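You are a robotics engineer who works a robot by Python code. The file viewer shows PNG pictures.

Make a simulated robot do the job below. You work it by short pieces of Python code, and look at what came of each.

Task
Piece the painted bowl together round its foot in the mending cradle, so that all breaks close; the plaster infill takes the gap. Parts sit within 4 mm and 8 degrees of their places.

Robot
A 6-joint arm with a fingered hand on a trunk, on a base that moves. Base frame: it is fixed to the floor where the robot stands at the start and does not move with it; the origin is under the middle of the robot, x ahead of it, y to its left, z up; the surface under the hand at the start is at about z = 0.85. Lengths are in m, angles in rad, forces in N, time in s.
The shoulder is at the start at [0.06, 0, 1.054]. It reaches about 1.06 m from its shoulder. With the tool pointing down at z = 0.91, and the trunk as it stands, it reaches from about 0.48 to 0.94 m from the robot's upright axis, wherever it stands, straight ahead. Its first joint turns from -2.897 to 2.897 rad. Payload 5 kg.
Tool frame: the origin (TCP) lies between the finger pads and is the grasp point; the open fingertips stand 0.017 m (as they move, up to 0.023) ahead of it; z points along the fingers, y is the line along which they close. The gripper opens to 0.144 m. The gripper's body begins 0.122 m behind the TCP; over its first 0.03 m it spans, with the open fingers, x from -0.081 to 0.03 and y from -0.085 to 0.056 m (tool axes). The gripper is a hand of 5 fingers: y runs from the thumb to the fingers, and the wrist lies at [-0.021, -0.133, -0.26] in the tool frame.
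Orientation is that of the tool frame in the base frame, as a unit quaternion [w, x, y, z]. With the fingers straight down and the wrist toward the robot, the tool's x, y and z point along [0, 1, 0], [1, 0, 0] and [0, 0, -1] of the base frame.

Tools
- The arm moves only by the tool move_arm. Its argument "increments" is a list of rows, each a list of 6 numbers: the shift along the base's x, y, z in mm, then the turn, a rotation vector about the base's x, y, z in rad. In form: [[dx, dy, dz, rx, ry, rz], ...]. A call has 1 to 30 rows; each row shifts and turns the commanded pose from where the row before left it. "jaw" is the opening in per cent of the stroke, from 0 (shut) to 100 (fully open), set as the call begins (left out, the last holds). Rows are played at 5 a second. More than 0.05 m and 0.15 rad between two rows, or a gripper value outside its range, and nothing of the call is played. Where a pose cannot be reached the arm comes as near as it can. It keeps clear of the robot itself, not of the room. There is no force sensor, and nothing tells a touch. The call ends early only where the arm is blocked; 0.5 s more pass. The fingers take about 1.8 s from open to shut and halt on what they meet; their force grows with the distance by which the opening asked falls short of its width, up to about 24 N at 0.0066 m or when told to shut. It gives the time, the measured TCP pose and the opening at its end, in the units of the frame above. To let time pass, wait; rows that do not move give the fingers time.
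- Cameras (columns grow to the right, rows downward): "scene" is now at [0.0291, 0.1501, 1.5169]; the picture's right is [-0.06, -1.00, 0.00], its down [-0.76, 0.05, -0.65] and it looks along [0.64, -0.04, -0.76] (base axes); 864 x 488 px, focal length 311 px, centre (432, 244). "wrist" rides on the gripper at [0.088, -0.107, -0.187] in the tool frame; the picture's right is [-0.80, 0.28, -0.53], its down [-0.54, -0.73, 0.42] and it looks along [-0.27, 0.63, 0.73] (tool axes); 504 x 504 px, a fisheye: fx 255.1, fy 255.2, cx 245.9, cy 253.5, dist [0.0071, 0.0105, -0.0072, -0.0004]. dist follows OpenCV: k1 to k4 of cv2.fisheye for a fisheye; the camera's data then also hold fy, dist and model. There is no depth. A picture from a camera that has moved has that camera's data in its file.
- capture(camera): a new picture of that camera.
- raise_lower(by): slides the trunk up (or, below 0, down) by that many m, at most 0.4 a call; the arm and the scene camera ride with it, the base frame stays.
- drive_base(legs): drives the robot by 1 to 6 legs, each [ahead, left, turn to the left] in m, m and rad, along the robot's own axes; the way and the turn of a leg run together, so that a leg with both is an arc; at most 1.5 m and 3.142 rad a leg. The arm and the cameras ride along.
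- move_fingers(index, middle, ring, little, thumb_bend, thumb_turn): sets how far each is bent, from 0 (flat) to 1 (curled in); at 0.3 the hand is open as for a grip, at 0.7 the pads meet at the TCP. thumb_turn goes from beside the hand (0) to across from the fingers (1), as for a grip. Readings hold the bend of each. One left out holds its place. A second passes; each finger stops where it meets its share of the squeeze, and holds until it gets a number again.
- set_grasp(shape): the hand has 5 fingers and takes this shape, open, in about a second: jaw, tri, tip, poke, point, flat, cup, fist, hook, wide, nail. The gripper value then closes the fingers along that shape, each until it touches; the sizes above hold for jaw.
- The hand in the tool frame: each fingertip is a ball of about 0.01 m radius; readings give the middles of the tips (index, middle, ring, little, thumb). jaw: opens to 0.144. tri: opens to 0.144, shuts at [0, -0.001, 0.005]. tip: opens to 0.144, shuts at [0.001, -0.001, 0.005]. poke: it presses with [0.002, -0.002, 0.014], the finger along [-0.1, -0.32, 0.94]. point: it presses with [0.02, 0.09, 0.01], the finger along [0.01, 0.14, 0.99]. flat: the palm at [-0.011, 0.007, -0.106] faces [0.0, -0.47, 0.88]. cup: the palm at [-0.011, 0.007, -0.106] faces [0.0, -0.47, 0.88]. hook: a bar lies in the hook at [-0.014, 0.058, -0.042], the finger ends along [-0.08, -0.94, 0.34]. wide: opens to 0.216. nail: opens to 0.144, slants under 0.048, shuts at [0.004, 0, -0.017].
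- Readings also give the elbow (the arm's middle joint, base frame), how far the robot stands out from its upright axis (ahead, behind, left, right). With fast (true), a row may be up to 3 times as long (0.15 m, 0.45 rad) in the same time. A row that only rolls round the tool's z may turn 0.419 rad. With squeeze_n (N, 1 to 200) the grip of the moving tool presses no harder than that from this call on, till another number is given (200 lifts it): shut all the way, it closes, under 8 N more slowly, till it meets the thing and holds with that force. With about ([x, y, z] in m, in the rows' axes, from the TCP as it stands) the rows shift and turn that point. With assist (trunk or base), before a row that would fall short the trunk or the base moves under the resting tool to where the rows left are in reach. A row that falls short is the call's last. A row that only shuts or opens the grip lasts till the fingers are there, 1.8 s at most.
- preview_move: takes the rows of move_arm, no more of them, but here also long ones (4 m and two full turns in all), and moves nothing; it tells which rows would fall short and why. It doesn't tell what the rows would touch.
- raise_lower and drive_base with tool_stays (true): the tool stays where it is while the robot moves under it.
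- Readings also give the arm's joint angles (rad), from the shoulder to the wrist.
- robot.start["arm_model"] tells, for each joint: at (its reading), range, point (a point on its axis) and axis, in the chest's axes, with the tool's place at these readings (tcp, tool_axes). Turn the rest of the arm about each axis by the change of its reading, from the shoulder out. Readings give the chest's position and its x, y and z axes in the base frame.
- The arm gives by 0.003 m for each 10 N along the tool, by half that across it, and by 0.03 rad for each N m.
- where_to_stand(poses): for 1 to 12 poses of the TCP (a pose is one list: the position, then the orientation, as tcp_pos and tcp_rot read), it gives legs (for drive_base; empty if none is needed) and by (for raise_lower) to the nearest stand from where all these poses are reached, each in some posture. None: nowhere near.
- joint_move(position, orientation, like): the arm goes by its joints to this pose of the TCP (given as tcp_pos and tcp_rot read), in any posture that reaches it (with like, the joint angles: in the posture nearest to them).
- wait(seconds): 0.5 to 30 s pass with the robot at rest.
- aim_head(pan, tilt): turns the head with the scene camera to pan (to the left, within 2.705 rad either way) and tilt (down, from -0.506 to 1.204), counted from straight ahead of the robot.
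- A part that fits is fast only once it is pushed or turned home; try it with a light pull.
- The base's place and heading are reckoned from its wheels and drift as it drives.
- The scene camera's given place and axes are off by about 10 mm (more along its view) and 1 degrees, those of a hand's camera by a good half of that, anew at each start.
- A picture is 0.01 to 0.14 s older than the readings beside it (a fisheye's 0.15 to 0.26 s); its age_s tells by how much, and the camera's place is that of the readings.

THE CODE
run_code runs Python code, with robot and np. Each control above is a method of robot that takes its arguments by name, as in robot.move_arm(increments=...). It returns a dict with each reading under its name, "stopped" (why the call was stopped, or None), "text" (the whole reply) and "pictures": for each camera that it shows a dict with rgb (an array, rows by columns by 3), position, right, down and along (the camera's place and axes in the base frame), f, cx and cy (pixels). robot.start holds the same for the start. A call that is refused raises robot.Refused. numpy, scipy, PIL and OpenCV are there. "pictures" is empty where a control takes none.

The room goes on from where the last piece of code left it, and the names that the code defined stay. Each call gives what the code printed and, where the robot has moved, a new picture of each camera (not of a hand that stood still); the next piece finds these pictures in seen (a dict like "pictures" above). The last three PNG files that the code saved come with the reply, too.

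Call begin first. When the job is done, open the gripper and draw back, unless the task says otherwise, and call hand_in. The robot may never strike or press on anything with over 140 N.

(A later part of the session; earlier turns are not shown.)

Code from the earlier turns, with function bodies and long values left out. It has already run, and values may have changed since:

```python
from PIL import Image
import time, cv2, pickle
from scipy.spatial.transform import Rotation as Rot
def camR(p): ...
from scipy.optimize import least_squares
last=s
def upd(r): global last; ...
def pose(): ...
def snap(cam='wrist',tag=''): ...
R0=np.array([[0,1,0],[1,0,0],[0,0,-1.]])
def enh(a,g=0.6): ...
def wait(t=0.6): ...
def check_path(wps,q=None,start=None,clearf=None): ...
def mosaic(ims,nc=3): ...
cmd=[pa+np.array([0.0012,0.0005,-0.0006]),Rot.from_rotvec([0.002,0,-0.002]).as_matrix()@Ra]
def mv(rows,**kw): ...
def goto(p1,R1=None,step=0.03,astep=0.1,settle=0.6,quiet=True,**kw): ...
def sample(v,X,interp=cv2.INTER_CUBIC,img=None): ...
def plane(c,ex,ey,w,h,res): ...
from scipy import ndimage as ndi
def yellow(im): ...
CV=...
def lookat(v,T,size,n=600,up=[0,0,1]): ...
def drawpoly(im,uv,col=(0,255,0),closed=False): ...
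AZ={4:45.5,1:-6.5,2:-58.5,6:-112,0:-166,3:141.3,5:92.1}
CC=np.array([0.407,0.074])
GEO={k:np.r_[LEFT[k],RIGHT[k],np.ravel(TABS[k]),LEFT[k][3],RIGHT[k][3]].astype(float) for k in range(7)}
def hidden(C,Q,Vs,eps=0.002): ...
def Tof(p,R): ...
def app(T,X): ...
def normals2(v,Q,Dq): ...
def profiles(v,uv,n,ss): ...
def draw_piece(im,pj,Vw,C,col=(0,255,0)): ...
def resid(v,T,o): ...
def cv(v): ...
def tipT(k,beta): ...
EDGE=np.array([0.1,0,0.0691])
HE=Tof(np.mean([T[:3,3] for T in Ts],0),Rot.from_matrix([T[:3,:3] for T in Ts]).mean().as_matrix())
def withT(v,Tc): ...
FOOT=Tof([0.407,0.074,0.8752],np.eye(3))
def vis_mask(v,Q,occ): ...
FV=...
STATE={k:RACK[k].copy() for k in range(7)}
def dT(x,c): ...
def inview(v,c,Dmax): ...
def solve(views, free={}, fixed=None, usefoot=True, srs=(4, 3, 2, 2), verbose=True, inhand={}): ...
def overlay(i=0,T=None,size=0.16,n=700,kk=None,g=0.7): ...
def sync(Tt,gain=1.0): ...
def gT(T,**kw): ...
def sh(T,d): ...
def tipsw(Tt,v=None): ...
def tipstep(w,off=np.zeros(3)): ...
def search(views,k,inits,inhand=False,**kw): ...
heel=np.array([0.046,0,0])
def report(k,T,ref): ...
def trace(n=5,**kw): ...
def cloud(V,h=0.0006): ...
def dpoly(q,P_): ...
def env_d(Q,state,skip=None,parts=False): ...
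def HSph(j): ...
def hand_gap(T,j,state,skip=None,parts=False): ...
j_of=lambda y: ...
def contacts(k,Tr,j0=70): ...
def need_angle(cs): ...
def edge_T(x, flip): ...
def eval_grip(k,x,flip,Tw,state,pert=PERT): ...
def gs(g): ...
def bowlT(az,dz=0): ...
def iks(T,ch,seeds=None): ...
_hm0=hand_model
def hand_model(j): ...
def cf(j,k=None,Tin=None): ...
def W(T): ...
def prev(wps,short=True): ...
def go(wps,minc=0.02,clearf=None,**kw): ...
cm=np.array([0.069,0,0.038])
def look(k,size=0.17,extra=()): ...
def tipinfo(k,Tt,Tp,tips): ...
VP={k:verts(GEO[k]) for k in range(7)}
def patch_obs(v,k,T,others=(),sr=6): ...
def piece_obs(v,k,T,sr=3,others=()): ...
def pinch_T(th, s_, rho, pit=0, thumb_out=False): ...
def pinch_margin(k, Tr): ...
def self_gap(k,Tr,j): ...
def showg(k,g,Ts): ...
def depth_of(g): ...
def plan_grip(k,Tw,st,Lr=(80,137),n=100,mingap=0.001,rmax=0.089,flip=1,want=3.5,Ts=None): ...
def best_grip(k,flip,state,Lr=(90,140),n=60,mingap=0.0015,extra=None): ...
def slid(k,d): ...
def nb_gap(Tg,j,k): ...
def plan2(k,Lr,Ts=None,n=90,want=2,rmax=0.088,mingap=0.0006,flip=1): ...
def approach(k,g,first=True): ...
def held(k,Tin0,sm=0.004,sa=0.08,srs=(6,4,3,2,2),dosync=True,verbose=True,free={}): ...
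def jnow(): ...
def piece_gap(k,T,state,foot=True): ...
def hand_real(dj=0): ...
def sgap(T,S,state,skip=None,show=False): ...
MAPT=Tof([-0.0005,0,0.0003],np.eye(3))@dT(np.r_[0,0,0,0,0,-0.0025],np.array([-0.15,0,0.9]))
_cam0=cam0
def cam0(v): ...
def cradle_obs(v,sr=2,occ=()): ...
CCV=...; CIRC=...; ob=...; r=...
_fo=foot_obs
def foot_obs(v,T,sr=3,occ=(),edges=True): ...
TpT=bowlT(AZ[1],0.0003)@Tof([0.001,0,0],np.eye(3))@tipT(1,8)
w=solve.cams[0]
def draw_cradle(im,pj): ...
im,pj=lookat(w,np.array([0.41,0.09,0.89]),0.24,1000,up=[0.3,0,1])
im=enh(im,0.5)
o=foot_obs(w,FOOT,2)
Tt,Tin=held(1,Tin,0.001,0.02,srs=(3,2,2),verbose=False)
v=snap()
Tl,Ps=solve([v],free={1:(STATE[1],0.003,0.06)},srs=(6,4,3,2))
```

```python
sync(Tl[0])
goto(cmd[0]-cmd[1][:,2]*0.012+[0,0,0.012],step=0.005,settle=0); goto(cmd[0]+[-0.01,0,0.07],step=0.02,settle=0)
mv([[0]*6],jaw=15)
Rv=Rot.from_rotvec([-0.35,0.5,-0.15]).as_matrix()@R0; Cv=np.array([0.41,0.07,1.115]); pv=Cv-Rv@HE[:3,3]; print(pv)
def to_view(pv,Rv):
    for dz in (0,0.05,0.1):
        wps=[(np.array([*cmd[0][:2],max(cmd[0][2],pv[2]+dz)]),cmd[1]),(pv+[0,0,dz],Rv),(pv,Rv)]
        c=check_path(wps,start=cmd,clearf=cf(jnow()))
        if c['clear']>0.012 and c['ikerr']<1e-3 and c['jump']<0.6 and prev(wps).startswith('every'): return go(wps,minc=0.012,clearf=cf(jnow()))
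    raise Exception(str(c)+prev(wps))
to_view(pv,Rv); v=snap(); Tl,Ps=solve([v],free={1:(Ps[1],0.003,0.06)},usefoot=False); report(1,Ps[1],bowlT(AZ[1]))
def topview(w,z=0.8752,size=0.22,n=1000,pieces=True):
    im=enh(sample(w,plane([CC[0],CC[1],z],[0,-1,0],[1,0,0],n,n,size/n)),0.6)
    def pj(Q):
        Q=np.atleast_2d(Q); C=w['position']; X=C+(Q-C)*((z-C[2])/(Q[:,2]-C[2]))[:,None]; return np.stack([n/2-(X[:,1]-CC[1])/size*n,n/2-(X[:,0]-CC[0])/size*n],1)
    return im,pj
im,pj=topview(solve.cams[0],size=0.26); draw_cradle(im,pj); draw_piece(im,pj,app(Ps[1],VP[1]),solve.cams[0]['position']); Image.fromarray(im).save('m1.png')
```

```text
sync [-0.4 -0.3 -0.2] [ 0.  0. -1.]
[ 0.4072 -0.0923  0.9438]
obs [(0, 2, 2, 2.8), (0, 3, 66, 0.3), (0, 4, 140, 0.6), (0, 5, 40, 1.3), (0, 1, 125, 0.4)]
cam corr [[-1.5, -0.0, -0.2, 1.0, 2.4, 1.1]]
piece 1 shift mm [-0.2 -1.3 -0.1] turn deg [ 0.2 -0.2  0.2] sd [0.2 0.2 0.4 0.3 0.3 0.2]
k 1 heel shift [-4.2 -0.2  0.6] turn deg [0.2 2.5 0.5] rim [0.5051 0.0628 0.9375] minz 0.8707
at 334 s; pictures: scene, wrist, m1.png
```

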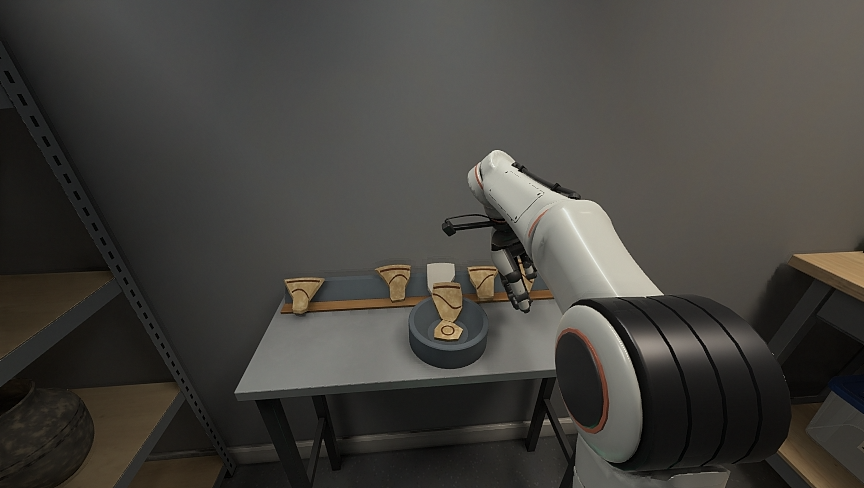

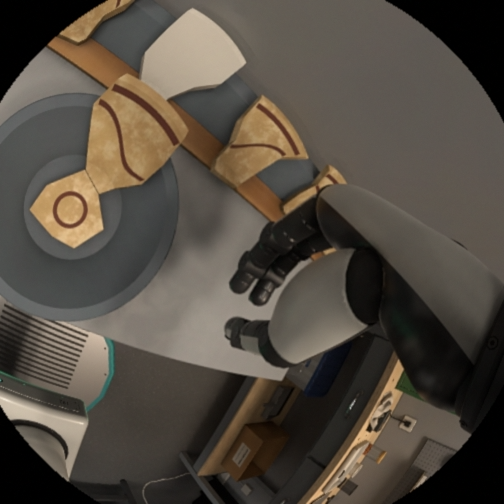

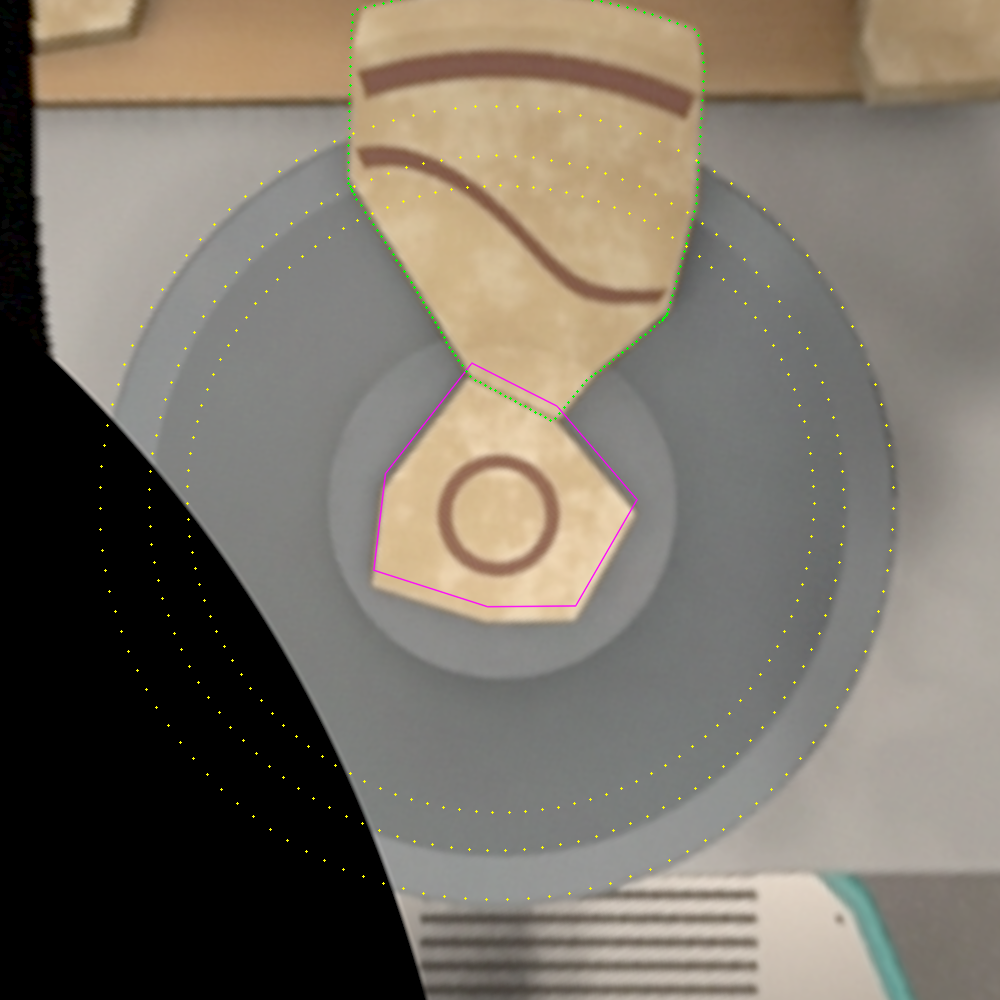

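```python
CIRC=np.array([[0.09,0.907],[0.0782,0.907],[0.09,0.85],[0.0465,0.868]])
def cradle_obs(v,sr=2,occ=(),Tf=None):
    t=np.linspace(0,2*np.pi,72,endpoint=False); out=[[],[],[],[]]; ids=[]; C=v['position']; u=np.stack([np.cos(t),np.sin(t),0*t],1); tg=np.stack([-np.sin(t),np.cos(t),0*t],1)
    for ci,(r_,z) in enumerate(CIRC):
        Q=np.r_[CCV,z]+u*r_; uv,n=normals2(v,Q,tg); ss=np.arange(-sr-4,sr+4.01,0.25); I=profiles(v,uv,n,ss); L=np.log(I.mean(2).clip(0)+5)
        gr=np.abs(ndi.gaussian_filter1d(L,2.5,axis=1,order=1)*4); j=16+gr[:,16:-16].argmax(1); i=np.arange(len(t)); d=ss[j]+0.125*(gr[i,j-1]-gr[i,j+1])/(gr[i,j-1]+gr[i,j+1]-2*gr[i,j]-1e-9)
        a,b=I[i,j-10],I[i,j+10]; blue=lambda c:(c[:,2]>c[:,0]*0.95)&(c.mean(1)>25); H,W_=v['rgb'].shape[:2]; dv=C-Q; facing=np.einsum('ij,ij->i',u,dv)/np.linalg.norm(dv,axis=1)
        ok=(j>16)&(j<len(ss)-17)&(gr[i,j]>0.028)&(uv[:,0]>8)&(uv[:,0]<W_-9)&(uv[:,1]>8)&(uv[:,1]<H-9)&(yellow(a)<0.2)&(yellow(b)<0.2)&(np.minimum(a.mean(1),b.mean(1))>20)
        if ci==0: ok&=(blue(a)|blue(b))&((facing>0.25)|(facing<-0.02))
        if ci in(1,3): ok&=blue(a)&blue(b)
        if ci==2: ok&=(facing>0.25)&(blue(a)|blue(b))
        if ci==3: ok&=vis_mask(v,Q,())
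        for e in (-0.003,0.003): ok&=~hidden(C,Q+u*e,occ)
        for o,x in zip(out,(Q,uv+n*d[:,None],n,np.full(len(t),0.5 if ci!=2 else 0.9))): o.append(x[ok])
        ids.append(np.c_[np.full(len(t),ci),t][ok])
    cradle_obs.ids=np.concatenate(ids); return [np.concatenate(o) for o in out]
def hand_hides(v,Tt,C,Q,mg=0.002):
    S=HSph(float(j_of(-v['tips'][4][1]-0.001))).copy(); S[0,:3]=v['tips'][1]; S[1,:3]=v['tips'][0]; S[2,:3]=v['tips'][4]; S=S[(S[:,2]>-0.17)]
    P_=app(Tt,S[:,:3])-C; D=Q-C; L=np.linalg.norm(D,axis=1); D=D/L[:,None]; t=D@P_.T
    return ((np.sum(P_**2,1)-t*t<(S[:,3]+mg)**2)&(t<L[:,None]+0.003)&(t>0)).any(1)
for it in range(3):
    ob=[]
    for i in [0,2,3,4,5,7,8,9,10,12,13,14,15,16]:
        o=cradle_obs(CV[i]); ok=~hand_hides(CV[i],Tof(CV[i]['position'],camR(CV[i]))@np.linalg.inv(HE),CV[i]['position'],o[0],0.004); ob.append((i,[a[ok] for a in o],cradle_obs.ids[ok]))
    def f(x):
        c=x[2:].reshape(4,2); out=[]
        for i,o,ids in ob:
            ci=ids[:,0].astype(int); Q=np.c_[x[0]+c[ci,0]*np.cos(ids[:,1]),x[1]+c[ci,0]*np.sin(ids[:,1]),c[ci,1]]; out.append(resid(CV[i],np.eye(4),[Q,*o[1:]]))
        return np.r_[np.concatenate(out),(c[2]-[0.09,0.85])/0.0005]
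    r=least_squares(f,np.r_[CCV,CIRC.ravel()],loss='cauchy',x_scale=0.001); CCV=r.x[:2]; CIRC=r.x[2:].reshape(4,2)
print(r.x,np.median(np.abs(r.fun)),np.bincount(np.concatenate([o[2][:,0] for o in ob]).astype(int)))
FOOT0=FOOT.copy(); STATE7=[FOOT.copy()]
def cen_of(k): return np.zeros(3) if k==7 else cm
def solve(views,free={},fixed=None,usefoot=True,srs=(4,3,2,2),verbose=True,inhand={}):
    allS={**STATE,7:FOOT}
    fixed=[k for k in allS if k not in free and k not in inhand and (usefoot or k!=7)] if fixed is None else fixed
    C0=[cam0(v) for v in views]; nv=len(views); fk_=list(free)+list(inhand); pr={**free,**inhand}; x=np.zeros(6*nv+6*len(fk_)); iHE=np.linalg.inv(HE)
    def unpack(x):
        Cs=[dT(x[6*i:6*i+6],views[i]['tp'] if views[i]['cam']=='wrist' else C0[i][:3,3])@C0[i] for i in range(nv)]
        Ps={k:dT(x[6*nv+6*i:6*nv+6*i+6],app(pr[k][0],cen_of(k)))@pr[k][0] for i,k in enumerate(fk_)}
        Tl=[C@iHE if v['cam']=='wrist' else MAPT@Tof(v['tp'],v['tR']) for C,v in zip(Cs,views)]
        return Cs,Ps,Tl
    def Tk(k,Ps,Tl,i): return np.eye(4) if k<0 else Tl[i]@Ps[k] if k in inhand else Ps.get(k,allS[k])
    sig=np.r_[np.tile([0.0007]*3+[0.002]*3,nv),np.ravel([[pr[k][1]]*3+[pr[k][2]]*3 if k!=7 else [pr[k][1]]*2+[0.0001,0.001,0.001,pr[k][2]] for k in fk_])]
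    for sr in srs:
        Cs,Ps,Tl=unpack(x); obs=[]
        for i,v in enumerate(views):
            w=withT(v,Cs[i]); w['f32']=v.setdefault('f32',v['rgb'].astype(np.float32)); Dm=0.45 if v['cam']=='wrist' else 0.9
            Tw={k:Tk(k,Ps,Tl,i) for k in range(8)}; cen={k:app(Tw[k],cen_of(k)) for k in Tw}; cen[-1]=FOOT0[:3,3]; Vw={m:app(Tw[m],VP[m]) for m in range(7)}
            for k in fixed+fk_+[-1]:
                if not inview(w,cen[k],Dm): continue
                oth=[Vw[m] for m in range(7) if m!=k and np.linalg.norm(cen[m]-cen[k])<0.16]; s_=sr if k in fk_ else min(sr,3)
                o=cradle_obs(w,min(sr,2.5),oth) if k<0 else _fo(w,Tw[7],s_,oth) if k==7 else piece_obs(w,k,Tw[k],s_,oth)
                if len(o[0]):
                    Q=app(Tk(k,Ps,Tl,i),o[0]); ok=~hand_hides(v,Tl[i],w['position'],Q,0.004 if k<0 else 0.001); o=[a[ok] for a in o]
                obs.append((i,k,o))
        def f(x):
            Cs,Ps,Tl=unpack(x); ws=[withT(v,C) for v,C in zip(views,Cs)]
            r=np.concatenate([resid(ws[i],Tk(k,Ps,Tl,i),o) for i,k,o in obs]+[np.zeros(0)]); c=max(1,sr-1.5)
            return np.r_[np.sign(r)*np.sqrt(c*c*np.log1p(r*r/c/c))*0.7,x/sig]
        r=least_squares(f,x,x_scale=0.001,max_nfev=12); x=r.x
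    Cs,Ps,Tl=unpack(x); solve.cov=np.linalg.inv(r.jac.T@r.jac); solve.cams=[withT(v,C) for v,C in zip(views,Cs)]; solve.Tw=[{k:Tk(k,Ps,Tl,i) for k in range(8)} for i in range(nv)]
    if verbose:
        print('obs',[(i,k,len(o[0]),round(float(np.median(np.abs(resid(solve.cams[i],Tk(k,Ps,Tl,i),o)))),1)) for i,k,o in obs if len(o[0])])
        print('cam corr',(x[:6*nv].reshape(-1,6)*1000).round(1).tolist())
        for i,k in enumerate(fk_): a=6*nv+6*i; print('piece',k,'shift mm',(x[a:a+3]*1000).round(1),'turn deg',np.degrees(x[a+3:a+6]).round(1),'sd',(np.sqrt(np.diag(solve.cov))[a:a+6]*([1000]*3+[57]*3)).round(1))
    return Tl,Ps
PLACED=[1]; STATE[1]=Ps[1]; FOOT=sh(FOOT0,[-0.0038,0.0004,0])
def status():
    print('foot off mm',((FOOT[:2,3]-FOOT0[:2,3])*1000).round(1),'deg',np.degrees(np.arctan2(FOOT[1,0],FOOT[0,0])).round(1))
    for k in PLACED:
        D=np.linalg.inv(bowlT(AZ[k]))@STATE[k]; print(' k',k,'centre',((app(D,cm)-cm)*1000).round(1),'heel',((app(D,heel)-heel)*1000).round(1),'rim',((app(D,EDGE)-EDGE)*1000).round(1),'deg',np.degrees(Rot.from_matrix(D[:3,:3]).as_rotvec()).round(1),'max vertex',(np.linalg.norm(app(D,VP[k])-VP[k],axis=1).max()*1000).round(1))
def measure(views,sm=0.002,sa=0.04,srs=(5,3,2,2),verbose=False,ksel=None):
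    global FOOT
    Tl,Ps=solve(views,free={**{k:(STATE[k],sm,sa) for k in (ksel or PLACED)},7:(FOOT,sm,sa)},srs=srs,verbose=verbose); FOOT=Ps.pop(7); STATE.update(Ps); status(); return Tl
Tl=measure([v],verbose=True); sync(Tl[0])
```

```text
[0.4069 0.074  0.09   0.906  0.0778 0.908  0.0898 0.8521 0.0467 0.8674] 0.25898001587393016 [486 676  35 621]
obs [(0, 2, 2, 3.6), (0, 3, 65, 0.4), (0, 4, 140, 0.6), (0, 5, 35, 1.6), (0, 1, 125, 0.4), (0, 7, 78, 0.1), (0, -1, 130, 0.3)]
cam corr [[-1.3, 0.5, -0.6, -0.7, 2.0, -2.4]]
piece 1 shift mm [ 0.8  0.2 -0.6] turn deg [-0.1 -0.  -0.2] sd [0.1 0.1 0.3 0.3 0.3 0.2]
piece 7 shift mm [ 0.9  0.5 -0. ] turn deg [-0.   0.   0.1] sd [0.1 0.1 0.1 0.1 0.1 0.4]
foot off mm [-2.9  0.9] deg 0.1
 k 1 centre [-1.8  0.2 -1. ] heel [-3.4  0.2 -0. ] rim [-0.5  0.2 -2.4] deg [0.2 2.4 0.3] max vertex 3.5
sync [-0.2  0.3 -2.6] [-3.  4. -9.]
at 334 s; pictures: none, as the robot has not moved
```

```python
mv([[0]*6],jaw=5,squeeze_n=4)
Tf=Tof([FOOT[0,3]-0.004,FOOT[1,3],0.8752+0.017],R0); print(hand_gap(Tf,5,STATE,None,True)); sgap(Tf,HSph(5),STATE,None,True)
go([(cmd[0]+[0,0,0.07],cmd[1]),W(sh(Tf,[0,0,0.11])),W(sh(Tf,[0,0,0.03]))],minc=0.008,clearf=cf(5))
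v=snap(); Tl=measure([v]); sync(Tl[0])
gT(sh(Tf,[0,0,0.004]),step=0.008); v=snap(); Tl=measure([v],verbose=True); sync(Tl[0])
for i in range(4):
    goto(cmd[0]+[0,0,-0.0017],settle=0.5); v=snap(); Tl,_=solve([v],verbose=False); print('cmd z',cmd[0][2].round(4),'seen',Tl[0][2,3].round(4),'read',last['tcp_pos'][2],[last['fingertips'][i] for i in (0,1,4)])
Image.fromarray(overlay(0,FOOT[:3,3]+[0.03,0,0.02],0.2,800)).save('m1.png')
```

```text
{'table': 24.2, 'cradle': -1.0, 1: 5.2}
[(8, np.float64(-1.0)), (7, np.float64(0.0)), (56, np.float64(0.0)), (2, np.float64(1.0)), (0, np.float64(1.3))]
foot off mm [-3.1  0.6] deg 0.7
 k 1 centre [-1.8  0.2 -1.8] heel [-4.6  0.2  0.1] rim [ 0.4  0.2 -4.2] deg [0.1 4.3 0.1] max vertex 4.8
sync [ 2.1 -0.3  0.6] [ 2. -2.  7.]
obs [(0, 0, 147, 0.4), (0, 2, 147, 0.6), (0, 3, 31, 0.2), (0, 1, 24, 0.3), (0, 7, 23, 0.3), (0, -1, 82, 1.0)]
cam corr [[0.2, 0.5, -0.8, 3.7, 0.4, 5.8]]
piece 1 shift mm [ 0.  -0.3  0.3] turn deg [-0.2  0.3  0.1] sd [1.4 0.6 1.1 1.4 1.4 1.6]
piece 7 shift mm [-0.1 -0.1  0. ] turn deg [-0.  -0.  -0.2] sd [0.3 0.2 0.1 0.1 0.1 1.1]
foot off mm [-3.1  0.4] deg 0.5
 k 1 centre [-1.8 -0.1 -1.5] heel [-4.7 -0.3  0.4] rim [ 0.6  0.1 -4. ] deg [-0.1  4.5  0.2] max vertex 5.0
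sync [-0.5  0.2 -0.7] [ 2. -0. -1.]
cmd z 0.8938 seen 0.8924 read 0.8932 [[0.012, 0.0128, 0.0053], [-0.0126, 0.0129, 0.0051], [0.0, -0.0124, 0.003]]
cmd z 0.8921 seen 0.8907 read 0.8913 [[0.012, 0.0128, 0.0053], [-0.0126, 0.0129, 0.0051], [0.0, -0.0124, 0.003]]
cmd z 0.8904 seen 0.8904 read 0.8911 [[0.0125, 0.0109, 0.0047], [-0.0126, 0.0129, 0.0051], [0.0, -0.0124, 0.003]]
cmd z 0.8887 seen 0.8901 read 0.891 [[0.0125, 0.0109, 0.0047], [-0.0126, 0.0129, 0.0051], [0.0, -0.0124, 0.003]]
at 346 s; pictures: scene, wrist, m1.png
```

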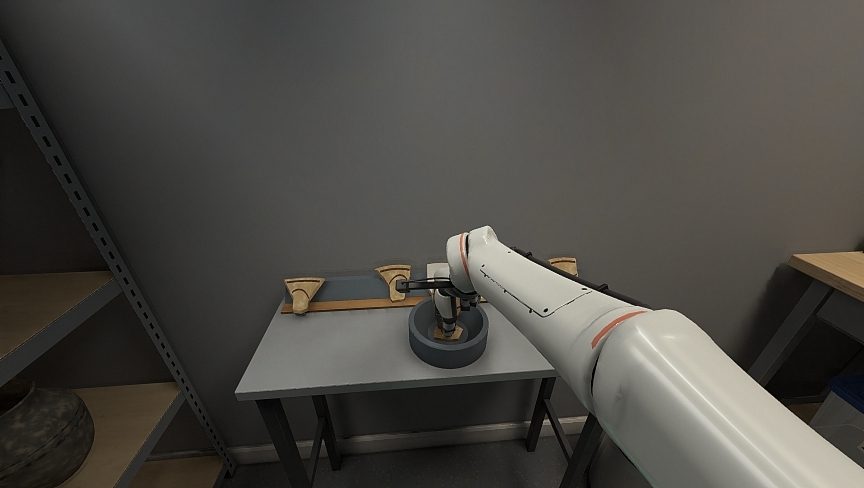

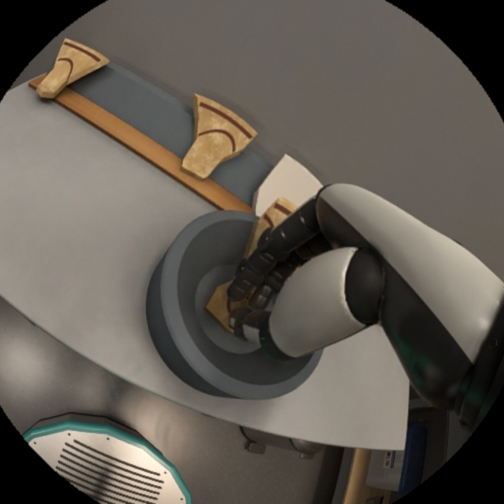

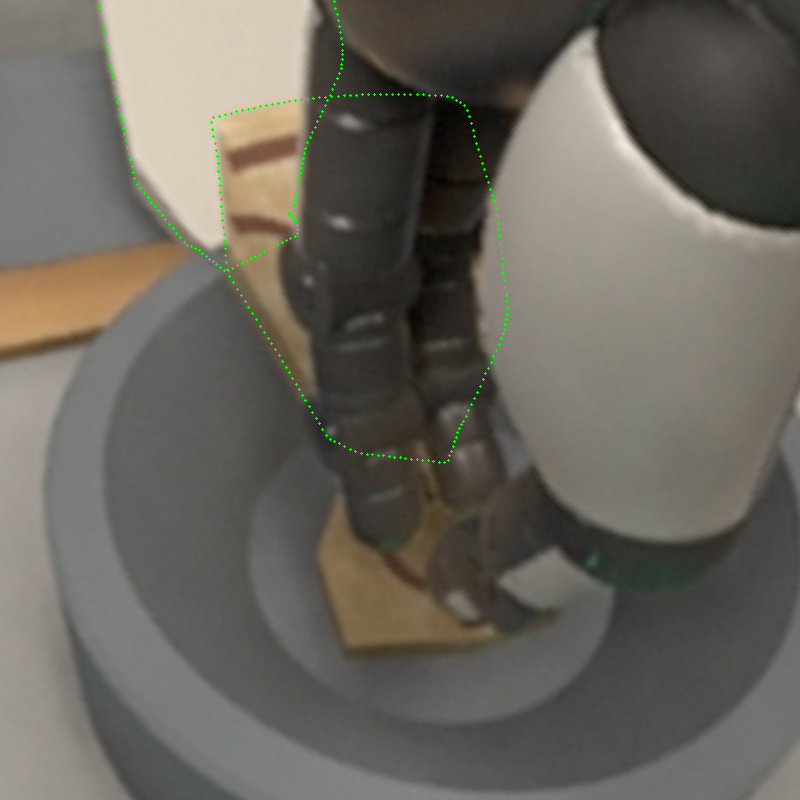

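```python
import inspect
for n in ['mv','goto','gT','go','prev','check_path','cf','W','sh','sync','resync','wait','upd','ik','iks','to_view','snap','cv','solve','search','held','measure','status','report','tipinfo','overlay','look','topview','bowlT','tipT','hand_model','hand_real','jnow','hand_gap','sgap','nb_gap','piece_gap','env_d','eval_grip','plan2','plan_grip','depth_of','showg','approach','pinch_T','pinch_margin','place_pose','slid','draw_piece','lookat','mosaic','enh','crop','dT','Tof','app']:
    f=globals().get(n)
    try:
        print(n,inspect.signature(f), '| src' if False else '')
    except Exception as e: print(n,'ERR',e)
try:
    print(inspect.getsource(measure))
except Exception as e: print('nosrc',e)
print(cmd, PLACED, FOOT, FOOT0)
```

```text
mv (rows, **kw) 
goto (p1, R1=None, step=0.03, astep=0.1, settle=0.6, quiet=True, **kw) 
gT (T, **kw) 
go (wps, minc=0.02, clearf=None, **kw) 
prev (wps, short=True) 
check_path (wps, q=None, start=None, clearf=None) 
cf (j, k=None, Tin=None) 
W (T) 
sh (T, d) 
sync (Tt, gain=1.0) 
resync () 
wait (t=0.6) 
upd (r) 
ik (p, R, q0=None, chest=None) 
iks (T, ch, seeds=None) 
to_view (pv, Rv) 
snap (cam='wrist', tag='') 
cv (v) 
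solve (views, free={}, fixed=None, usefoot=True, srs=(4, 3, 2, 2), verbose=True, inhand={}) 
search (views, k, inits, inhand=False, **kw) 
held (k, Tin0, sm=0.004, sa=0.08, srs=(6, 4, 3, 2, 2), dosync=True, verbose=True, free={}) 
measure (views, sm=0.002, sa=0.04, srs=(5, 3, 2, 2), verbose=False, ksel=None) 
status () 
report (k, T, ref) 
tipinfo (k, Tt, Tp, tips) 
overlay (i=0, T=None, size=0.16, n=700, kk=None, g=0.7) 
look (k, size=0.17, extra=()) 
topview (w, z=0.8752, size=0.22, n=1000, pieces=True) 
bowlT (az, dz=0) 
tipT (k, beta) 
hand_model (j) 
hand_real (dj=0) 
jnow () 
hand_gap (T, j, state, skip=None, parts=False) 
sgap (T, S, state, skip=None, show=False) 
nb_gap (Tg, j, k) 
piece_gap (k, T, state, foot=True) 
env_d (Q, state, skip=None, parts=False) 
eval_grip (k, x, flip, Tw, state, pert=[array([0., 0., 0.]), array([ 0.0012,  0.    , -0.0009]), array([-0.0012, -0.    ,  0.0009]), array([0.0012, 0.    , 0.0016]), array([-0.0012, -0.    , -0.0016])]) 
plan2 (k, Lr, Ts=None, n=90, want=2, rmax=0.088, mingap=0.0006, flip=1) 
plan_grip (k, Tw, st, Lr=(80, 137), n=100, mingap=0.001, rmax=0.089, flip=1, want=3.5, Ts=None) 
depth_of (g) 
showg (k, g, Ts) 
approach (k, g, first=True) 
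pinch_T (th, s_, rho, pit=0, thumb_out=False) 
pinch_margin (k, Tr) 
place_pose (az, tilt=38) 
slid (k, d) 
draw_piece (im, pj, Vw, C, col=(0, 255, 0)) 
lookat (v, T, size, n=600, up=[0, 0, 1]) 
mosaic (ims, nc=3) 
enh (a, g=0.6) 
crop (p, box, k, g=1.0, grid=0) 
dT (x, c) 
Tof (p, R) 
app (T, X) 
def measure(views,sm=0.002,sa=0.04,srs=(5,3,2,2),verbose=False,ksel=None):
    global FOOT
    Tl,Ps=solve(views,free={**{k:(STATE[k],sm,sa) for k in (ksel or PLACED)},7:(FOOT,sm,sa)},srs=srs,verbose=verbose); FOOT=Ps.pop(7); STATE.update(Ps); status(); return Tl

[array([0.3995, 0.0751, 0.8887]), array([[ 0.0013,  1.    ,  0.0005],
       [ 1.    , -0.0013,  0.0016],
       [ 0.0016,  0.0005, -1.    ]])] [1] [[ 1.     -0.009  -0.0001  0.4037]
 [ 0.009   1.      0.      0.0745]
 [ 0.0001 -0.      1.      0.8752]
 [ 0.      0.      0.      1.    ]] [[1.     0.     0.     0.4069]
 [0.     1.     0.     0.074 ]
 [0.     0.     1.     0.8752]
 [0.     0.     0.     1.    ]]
at 346 s; pictures: none, as the robot has not moved
```

```python
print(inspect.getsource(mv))
p0=cmd[0].copy()
goto(p0+[0.0032,-0.0006,0],step=0.001)
v=snap(); Tl=measure([v],ksel=[1],verbose=True)
print(Tl[0][:3,3], np.array(last['fingertips']).round(4))
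im,pj=lookat(solve.cams[0],FOOT[:3,3],0.14,700); im=enh(im,0.6); im.save('m1.png')
```

```text
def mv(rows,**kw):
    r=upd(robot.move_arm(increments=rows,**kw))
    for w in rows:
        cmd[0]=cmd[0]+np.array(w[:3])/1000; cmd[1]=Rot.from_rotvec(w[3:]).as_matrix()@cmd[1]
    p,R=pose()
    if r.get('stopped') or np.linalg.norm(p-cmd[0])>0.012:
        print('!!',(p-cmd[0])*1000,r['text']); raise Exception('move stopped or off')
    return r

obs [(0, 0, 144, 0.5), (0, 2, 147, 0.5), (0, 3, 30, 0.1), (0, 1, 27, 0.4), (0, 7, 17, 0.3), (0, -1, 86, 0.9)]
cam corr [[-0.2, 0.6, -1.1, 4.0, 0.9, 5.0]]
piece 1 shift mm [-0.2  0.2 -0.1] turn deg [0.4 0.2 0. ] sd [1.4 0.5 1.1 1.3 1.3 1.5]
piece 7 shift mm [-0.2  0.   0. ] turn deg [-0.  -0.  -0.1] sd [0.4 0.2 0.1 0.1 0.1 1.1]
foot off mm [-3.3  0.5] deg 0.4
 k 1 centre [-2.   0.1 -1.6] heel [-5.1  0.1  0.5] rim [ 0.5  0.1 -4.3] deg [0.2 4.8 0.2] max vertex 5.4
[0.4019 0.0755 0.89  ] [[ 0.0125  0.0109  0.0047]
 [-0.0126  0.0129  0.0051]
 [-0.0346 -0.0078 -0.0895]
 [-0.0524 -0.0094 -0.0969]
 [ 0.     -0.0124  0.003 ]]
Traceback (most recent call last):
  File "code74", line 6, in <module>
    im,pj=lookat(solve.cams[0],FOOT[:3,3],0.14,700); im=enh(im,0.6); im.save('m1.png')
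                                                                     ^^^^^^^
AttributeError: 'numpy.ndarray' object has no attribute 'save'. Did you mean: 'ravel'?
at 348 s; pictures: scene, wrist
```

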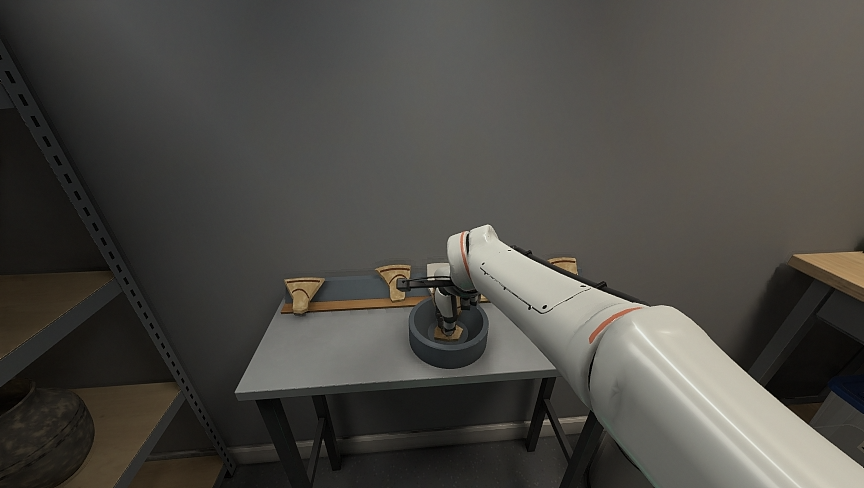

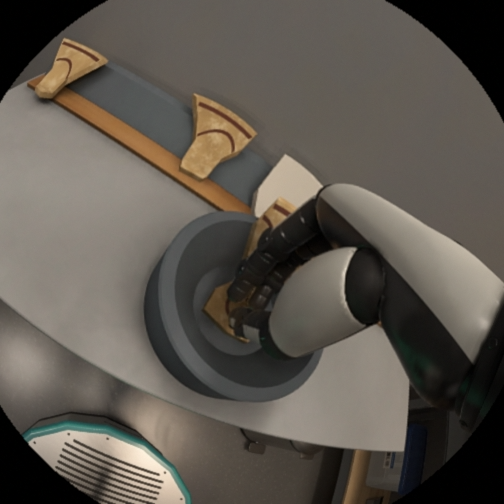

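```python
def zoomfoot(i=0,size=0.14):
    w=solve.cams[i]; im,pj=lookat(w,FOOT[:3,3],size,700); im=enh(im,0.6)
    for F,col in ((FOOT,(0,255,0)),(FOOT0,(255,0,0))):
        P=pj(app(F,np.c_[FV,np.zeros(len(FV))])); cv2.polylines(im,[np.round(P*16).astype(np.int32)],True,col,1,cv2.LINE_AA,4)
    return im
a=zoomfoot()
goto(cmd[0]+[0.002,-0.0003,0],step=0.001)
v=snap(); Tl=measure([v],ksel=[1],verbose=True)
print(Tl[0][:3,3], np.array(last['fingertips']).round(4)[[0,1,4]])
mosaic([a,zoomfoot()],2).save('m1.png')
```

```text
obs [(0, 0, 147, 0.5), (0, 2, 146, 0.5), (0, 3, 30, 0.2), (0, 1, 27, 0.5), (0, 7, 21, 0.2), (0, -1, 83, 1.0)]
cam corr [[0.1, 0.7, -1.0, 3.9, 0.2, 4.7]]
piece 1 shift mm [ 0.2 -0.1  0. ] turn deg [-0.2 -0.6  0.2] sd [1.4 0.5 1.1 1.3 1.4 1.5]
piece 7 shift mm [-0.  -0.1  0. ] turn deg [ 0.  -0.  -0.1] sd [0.3 0.2 0.1 0.1 0.1 1.1]
foot off mm [-3.3  0.4] deg 0.3
 k 1 centre [-1.8 -0.  -1.5] heel [-4.5 -0.1  0.3] rim [ 0.4  0.1 -3.9] deg [0.1 4.2 0.3] max vertex 4.7
[0.4041 0.0747 0.8899] [[ 0.0125  0.0109  0.0047]
 [-0.0126  0.0129  0.0051]
 [ 0.     -0.0124  0.003 ]]
at 349 s; pictures: scene, wrist, m1.png
```

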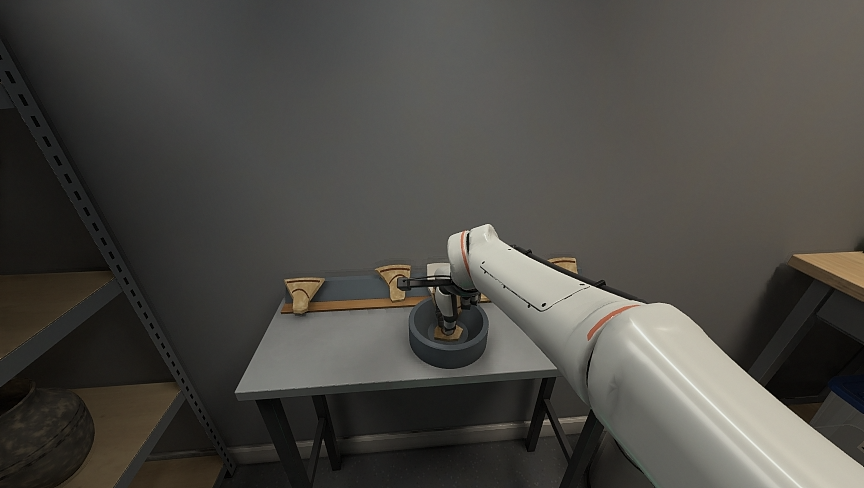

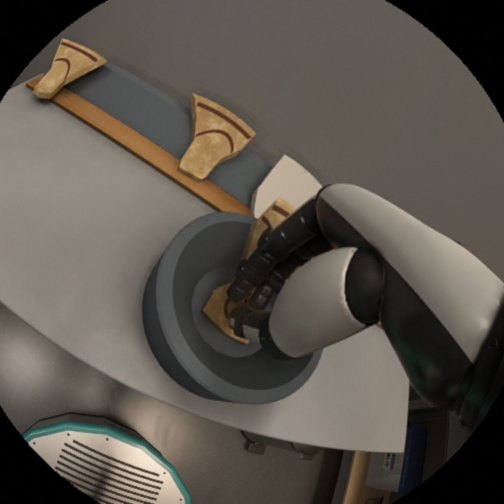

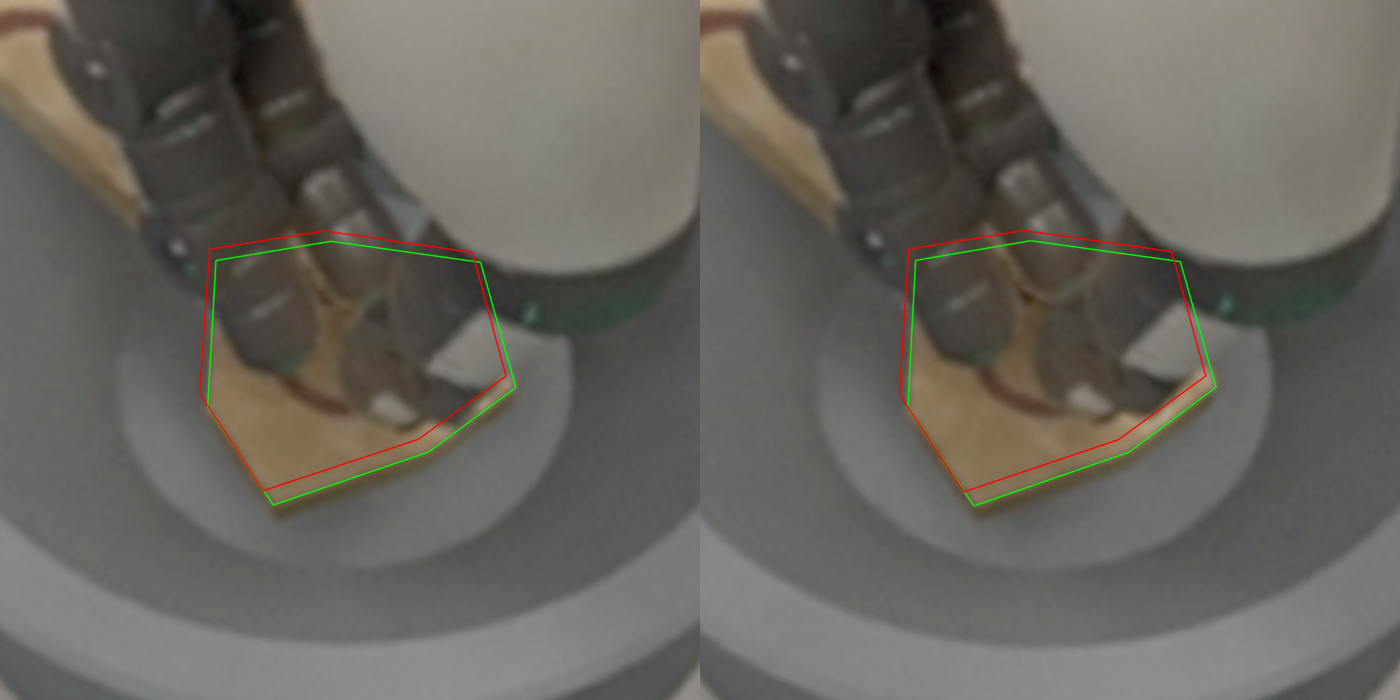

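```python
goto(cmd[0]+[0,0,-0.0015],step=0.001); print(np.array(last['fingertips']).round(4)[[0,1,4]], pose()[0])
goto(cmd[0]+[0.002,-0.0003,0],step=0.001)
v=snap(); Tl=measure([v],ksel=[1],verbose=False)
print(Tl[0][:3,3], np.array(last['fingertips']).round(4)[[0,1,4]])
mosaic([zoomfoot(size=0.1)],1).save('m1.png')
```

```text
[[ 0.0125  0.0109  0.0047]
 [-0.0126  0.0129  0.0051]
 [ 0.     -0.0124  0.003 ]] [0.4046 0.0761 0.8899]
foot off mm [-3.2  0.5] deg 0.4
 k 1 centre [-1.8 -0.2 -1.5] heel [-4.6 -0.4  0.4] rim [ 0.6  0.  -4. ] deg [-0.2  4.4  0.2] max vertex 5.0
[0.4058 0.0746 0.8897] [[ 0.0115  0.0104  0.0049]
 [-0.0126  0.0129  0.0051]
 [ 0.     -0.0124  0.003 ]]
at 352 s; pictures: scene, wrist, m1.png
```

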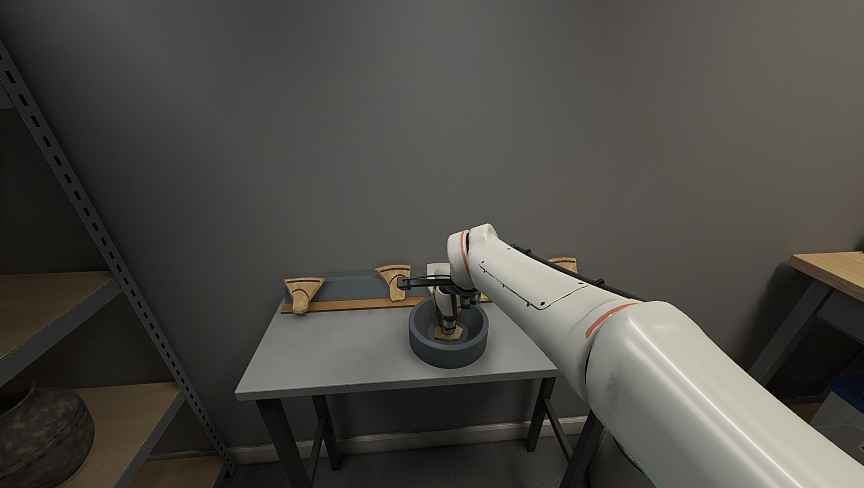

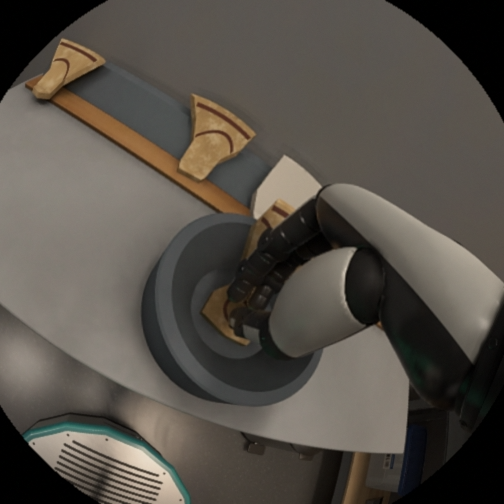

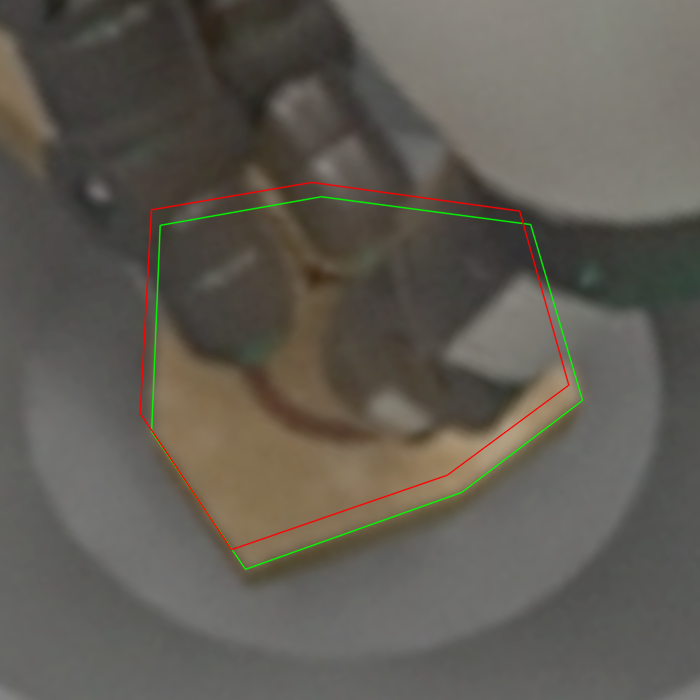

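```python
goto(cmd[0]+[0,0,0.008],step=0.003,settle=0); goto(cmd[0]+[0,0,0.05],step=0.02)
print(np.array(last['fingertips']).round(4)[[0,1,4]])
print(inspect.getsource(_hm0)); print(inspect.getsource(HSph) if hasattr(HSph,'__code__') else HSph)
print('FV',(FV*1000).round(1), np.degrees(np.arctan2(FV[:,1],FV[:,0])).round(1), (np.hypot(*FV.T)*1000).round(1))
print(GEO)
```

```text
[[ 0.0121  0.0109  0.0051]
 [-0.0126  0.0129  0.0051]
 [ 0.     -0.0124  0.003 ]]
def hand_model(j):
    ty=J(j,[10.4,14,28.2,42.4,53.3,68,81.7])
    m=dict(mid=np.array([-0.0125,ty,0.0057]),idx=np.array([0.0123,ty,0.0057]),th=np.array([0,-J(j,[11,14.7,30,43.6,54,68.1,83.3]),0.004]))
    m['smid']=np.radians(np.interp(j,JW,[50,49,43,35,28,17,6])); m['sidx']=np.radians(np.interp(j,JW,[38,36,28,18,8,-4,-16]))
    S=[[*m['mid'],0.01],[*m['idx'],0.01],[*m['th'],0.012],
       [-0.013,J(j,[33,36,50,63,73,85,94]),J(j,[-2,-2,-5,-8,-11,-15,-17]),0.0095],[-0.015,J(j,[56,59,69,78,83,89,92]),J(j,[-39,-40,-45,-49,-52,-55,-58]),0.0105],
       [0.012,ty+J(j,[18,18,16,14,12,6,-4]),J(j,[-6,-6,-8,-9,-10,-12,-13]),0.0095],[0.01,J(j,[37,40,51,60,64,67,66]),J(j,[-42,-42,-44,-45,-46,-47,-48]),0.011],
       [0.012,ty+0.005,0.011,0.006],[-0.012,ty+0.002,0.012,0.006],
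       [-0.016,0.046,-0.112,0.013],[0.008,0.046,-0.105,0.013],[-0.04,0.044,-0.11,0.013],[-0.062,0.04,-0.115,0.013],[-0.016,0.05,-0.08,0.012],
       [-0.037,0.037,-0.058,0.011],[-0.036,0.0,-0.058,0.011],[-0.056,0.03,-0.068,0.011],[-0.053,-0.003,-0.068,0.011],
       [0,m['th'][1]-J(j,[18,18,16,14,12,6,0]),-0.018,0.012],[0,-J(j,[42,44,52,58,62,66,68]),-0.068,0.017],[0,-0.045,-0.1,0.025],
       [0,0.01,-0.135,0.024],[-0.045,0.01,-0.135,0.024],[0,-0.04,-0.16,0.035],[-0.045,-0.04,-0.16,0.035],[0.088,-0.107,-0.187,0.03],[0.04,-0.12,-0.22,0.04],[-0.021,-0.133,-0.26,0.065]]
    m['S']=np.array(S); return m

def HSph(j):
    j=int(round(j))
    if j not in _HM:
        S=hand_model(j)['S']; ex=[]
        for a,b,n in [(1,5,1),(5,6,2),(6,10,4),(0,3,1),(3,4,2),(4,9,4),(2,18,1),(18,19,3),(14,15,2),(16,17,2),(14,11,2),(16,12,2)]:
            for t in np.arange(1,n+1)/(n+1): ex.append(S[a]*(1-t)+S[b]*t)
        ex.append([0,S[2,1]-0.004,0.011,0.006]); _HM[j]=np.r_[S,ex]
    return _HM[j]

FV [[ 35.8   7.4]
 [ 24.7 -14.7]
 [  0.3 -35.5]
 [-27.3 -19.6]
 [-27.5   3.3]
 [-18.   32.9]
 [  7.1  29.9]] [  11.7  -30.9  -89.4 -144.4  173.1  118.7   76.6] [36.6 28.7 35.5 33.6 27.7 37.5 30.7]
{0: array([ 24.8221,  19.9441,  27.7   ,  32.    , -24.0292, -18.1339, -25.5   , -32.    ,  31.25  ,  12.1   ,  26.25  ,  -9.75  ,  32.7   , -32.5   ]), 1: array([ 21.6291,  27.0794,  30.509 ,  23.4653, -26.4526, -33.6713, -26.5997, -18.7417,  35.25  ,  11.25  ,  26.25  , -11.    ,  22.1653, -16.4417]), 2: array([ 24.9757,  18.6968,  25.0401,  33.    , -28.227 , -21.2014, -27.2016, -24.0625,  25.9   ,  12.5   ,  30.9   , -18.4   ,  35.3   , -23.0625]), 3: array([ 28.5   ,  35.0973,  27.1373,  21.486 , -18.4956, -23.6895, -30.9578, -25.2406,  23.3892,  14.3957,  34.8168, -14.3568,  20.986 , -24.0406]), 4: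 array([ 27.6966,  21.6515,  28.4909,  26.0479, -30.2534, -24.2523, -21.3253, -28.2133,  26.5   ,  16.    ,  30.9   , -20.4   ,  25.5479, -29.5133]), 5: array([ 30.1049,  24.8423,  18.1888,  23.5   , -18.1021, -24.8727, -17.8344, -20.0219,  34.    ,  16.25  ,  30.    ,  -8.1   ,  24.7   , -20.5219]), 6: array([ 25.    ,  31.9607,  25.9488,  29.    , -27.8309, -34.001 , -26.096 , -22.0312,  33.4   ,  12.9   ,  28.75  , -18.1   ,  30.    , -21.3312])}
at 355 s; pictures: scene, wrist
```

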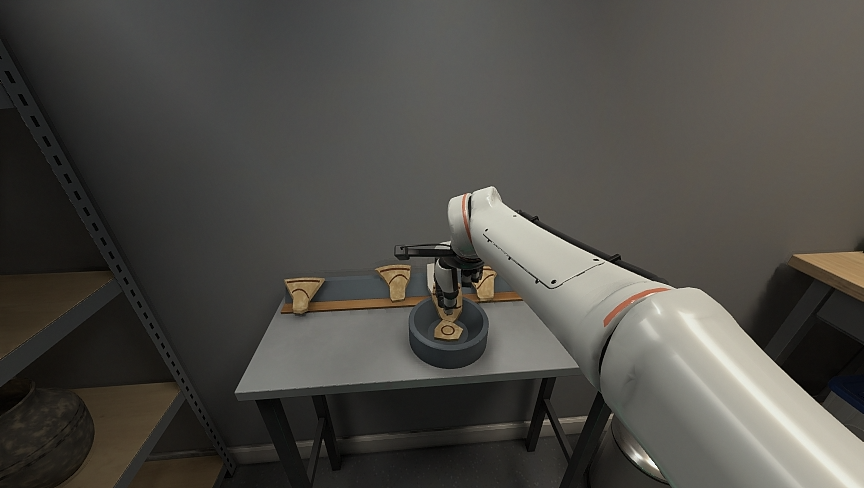

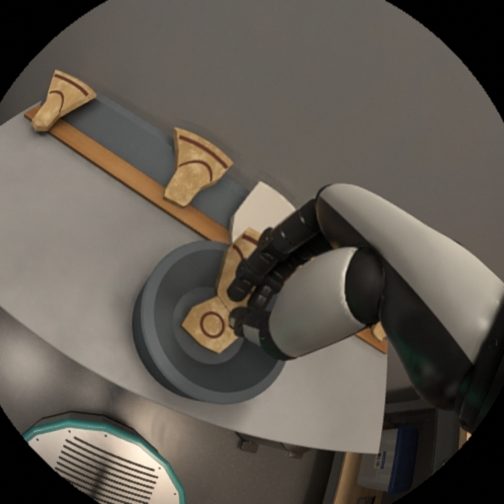

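```python
goto(cmd[0]+[-0.03,0,0.07],step=0.03)
r=upd(robot.set_grasp(shape='poke')); wait(0.6); print(np.array(last['fingertips']).round(4)); print(r['text'])
v=snap(); vs=snap('scene')
Tl=measure([v],ksel=[1])
w=solve.cams[0]; im,pj=lookat(w,app(Tl[0],np.array([0,0.01,-0.02])),0.2,700); im=enh(im,0.5)
im2,pj=lookat(cv(vs),app(Tl[0],np.array([0,0.0,-0.04])),0.3,700); im2=enh(im2,0.6)
mosaic([im,im2],2).save('m1.png')
```

```text
[[ 0.003   0.0021  0.0055]
 [-0.0123 -0.0049 -0.0666]
 [-0.0358 -0.0099 -0.0781]
 [-0.0531 -0.0119 -0.0879]
 [ 0.0083 -0.0041 -0.0581]]
time: 358.0
tcp_pos: [0.3774, 0.0745, 1.016]
tcp_rot: [0.003, 0.709, 0.706, 0.0]
gripper_width: 0.0
shape: poke
bend: [0.68, 0.9, 0.93, 0.93, 1.0, 0.96]
fingertips: [[0.002, 0.008, 0.006], [-0.0129, -0.006, -0.0601], [-0.0364, -0.0098, -0.0736], [-0.0558, -0.0117, -0.0798], [0.0139, 0.0012, -0.0561]]
joint angles: [-0.162, -0.318, 0.0, 1.848, -0.435, 1.14, -0.108]
elbow: [-0.1601, -0.014, 1.2198]
trunk travel left (down, up): [-0.285, 0.305]
robot x, y, heading: [-0.1503, 0.0026, -0.0]
stands out: [0.589, 0.319, 0.319, 0.319]
chest position: [-0.149, 0.0016, 0.8731]
chest axes: [[1.0, 0.001, -0.0003], [-0.001, 1.0, -0.0005], [0.0003, 0.0005, 1.0]]
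head pan, tilt: [-0.08, 0.499]
foot off mm [-2.8  1.1] deg 0.6
 k 1 centre [-1.7  0.3 -1.4] heel [-4.1  0.2  0.1] rim [ 0.2  0.6 -3.5] deg [0.1 3.6 0.5] max vertex 4.2
at 359 s; pictures: scene, wrist, m1.png
```

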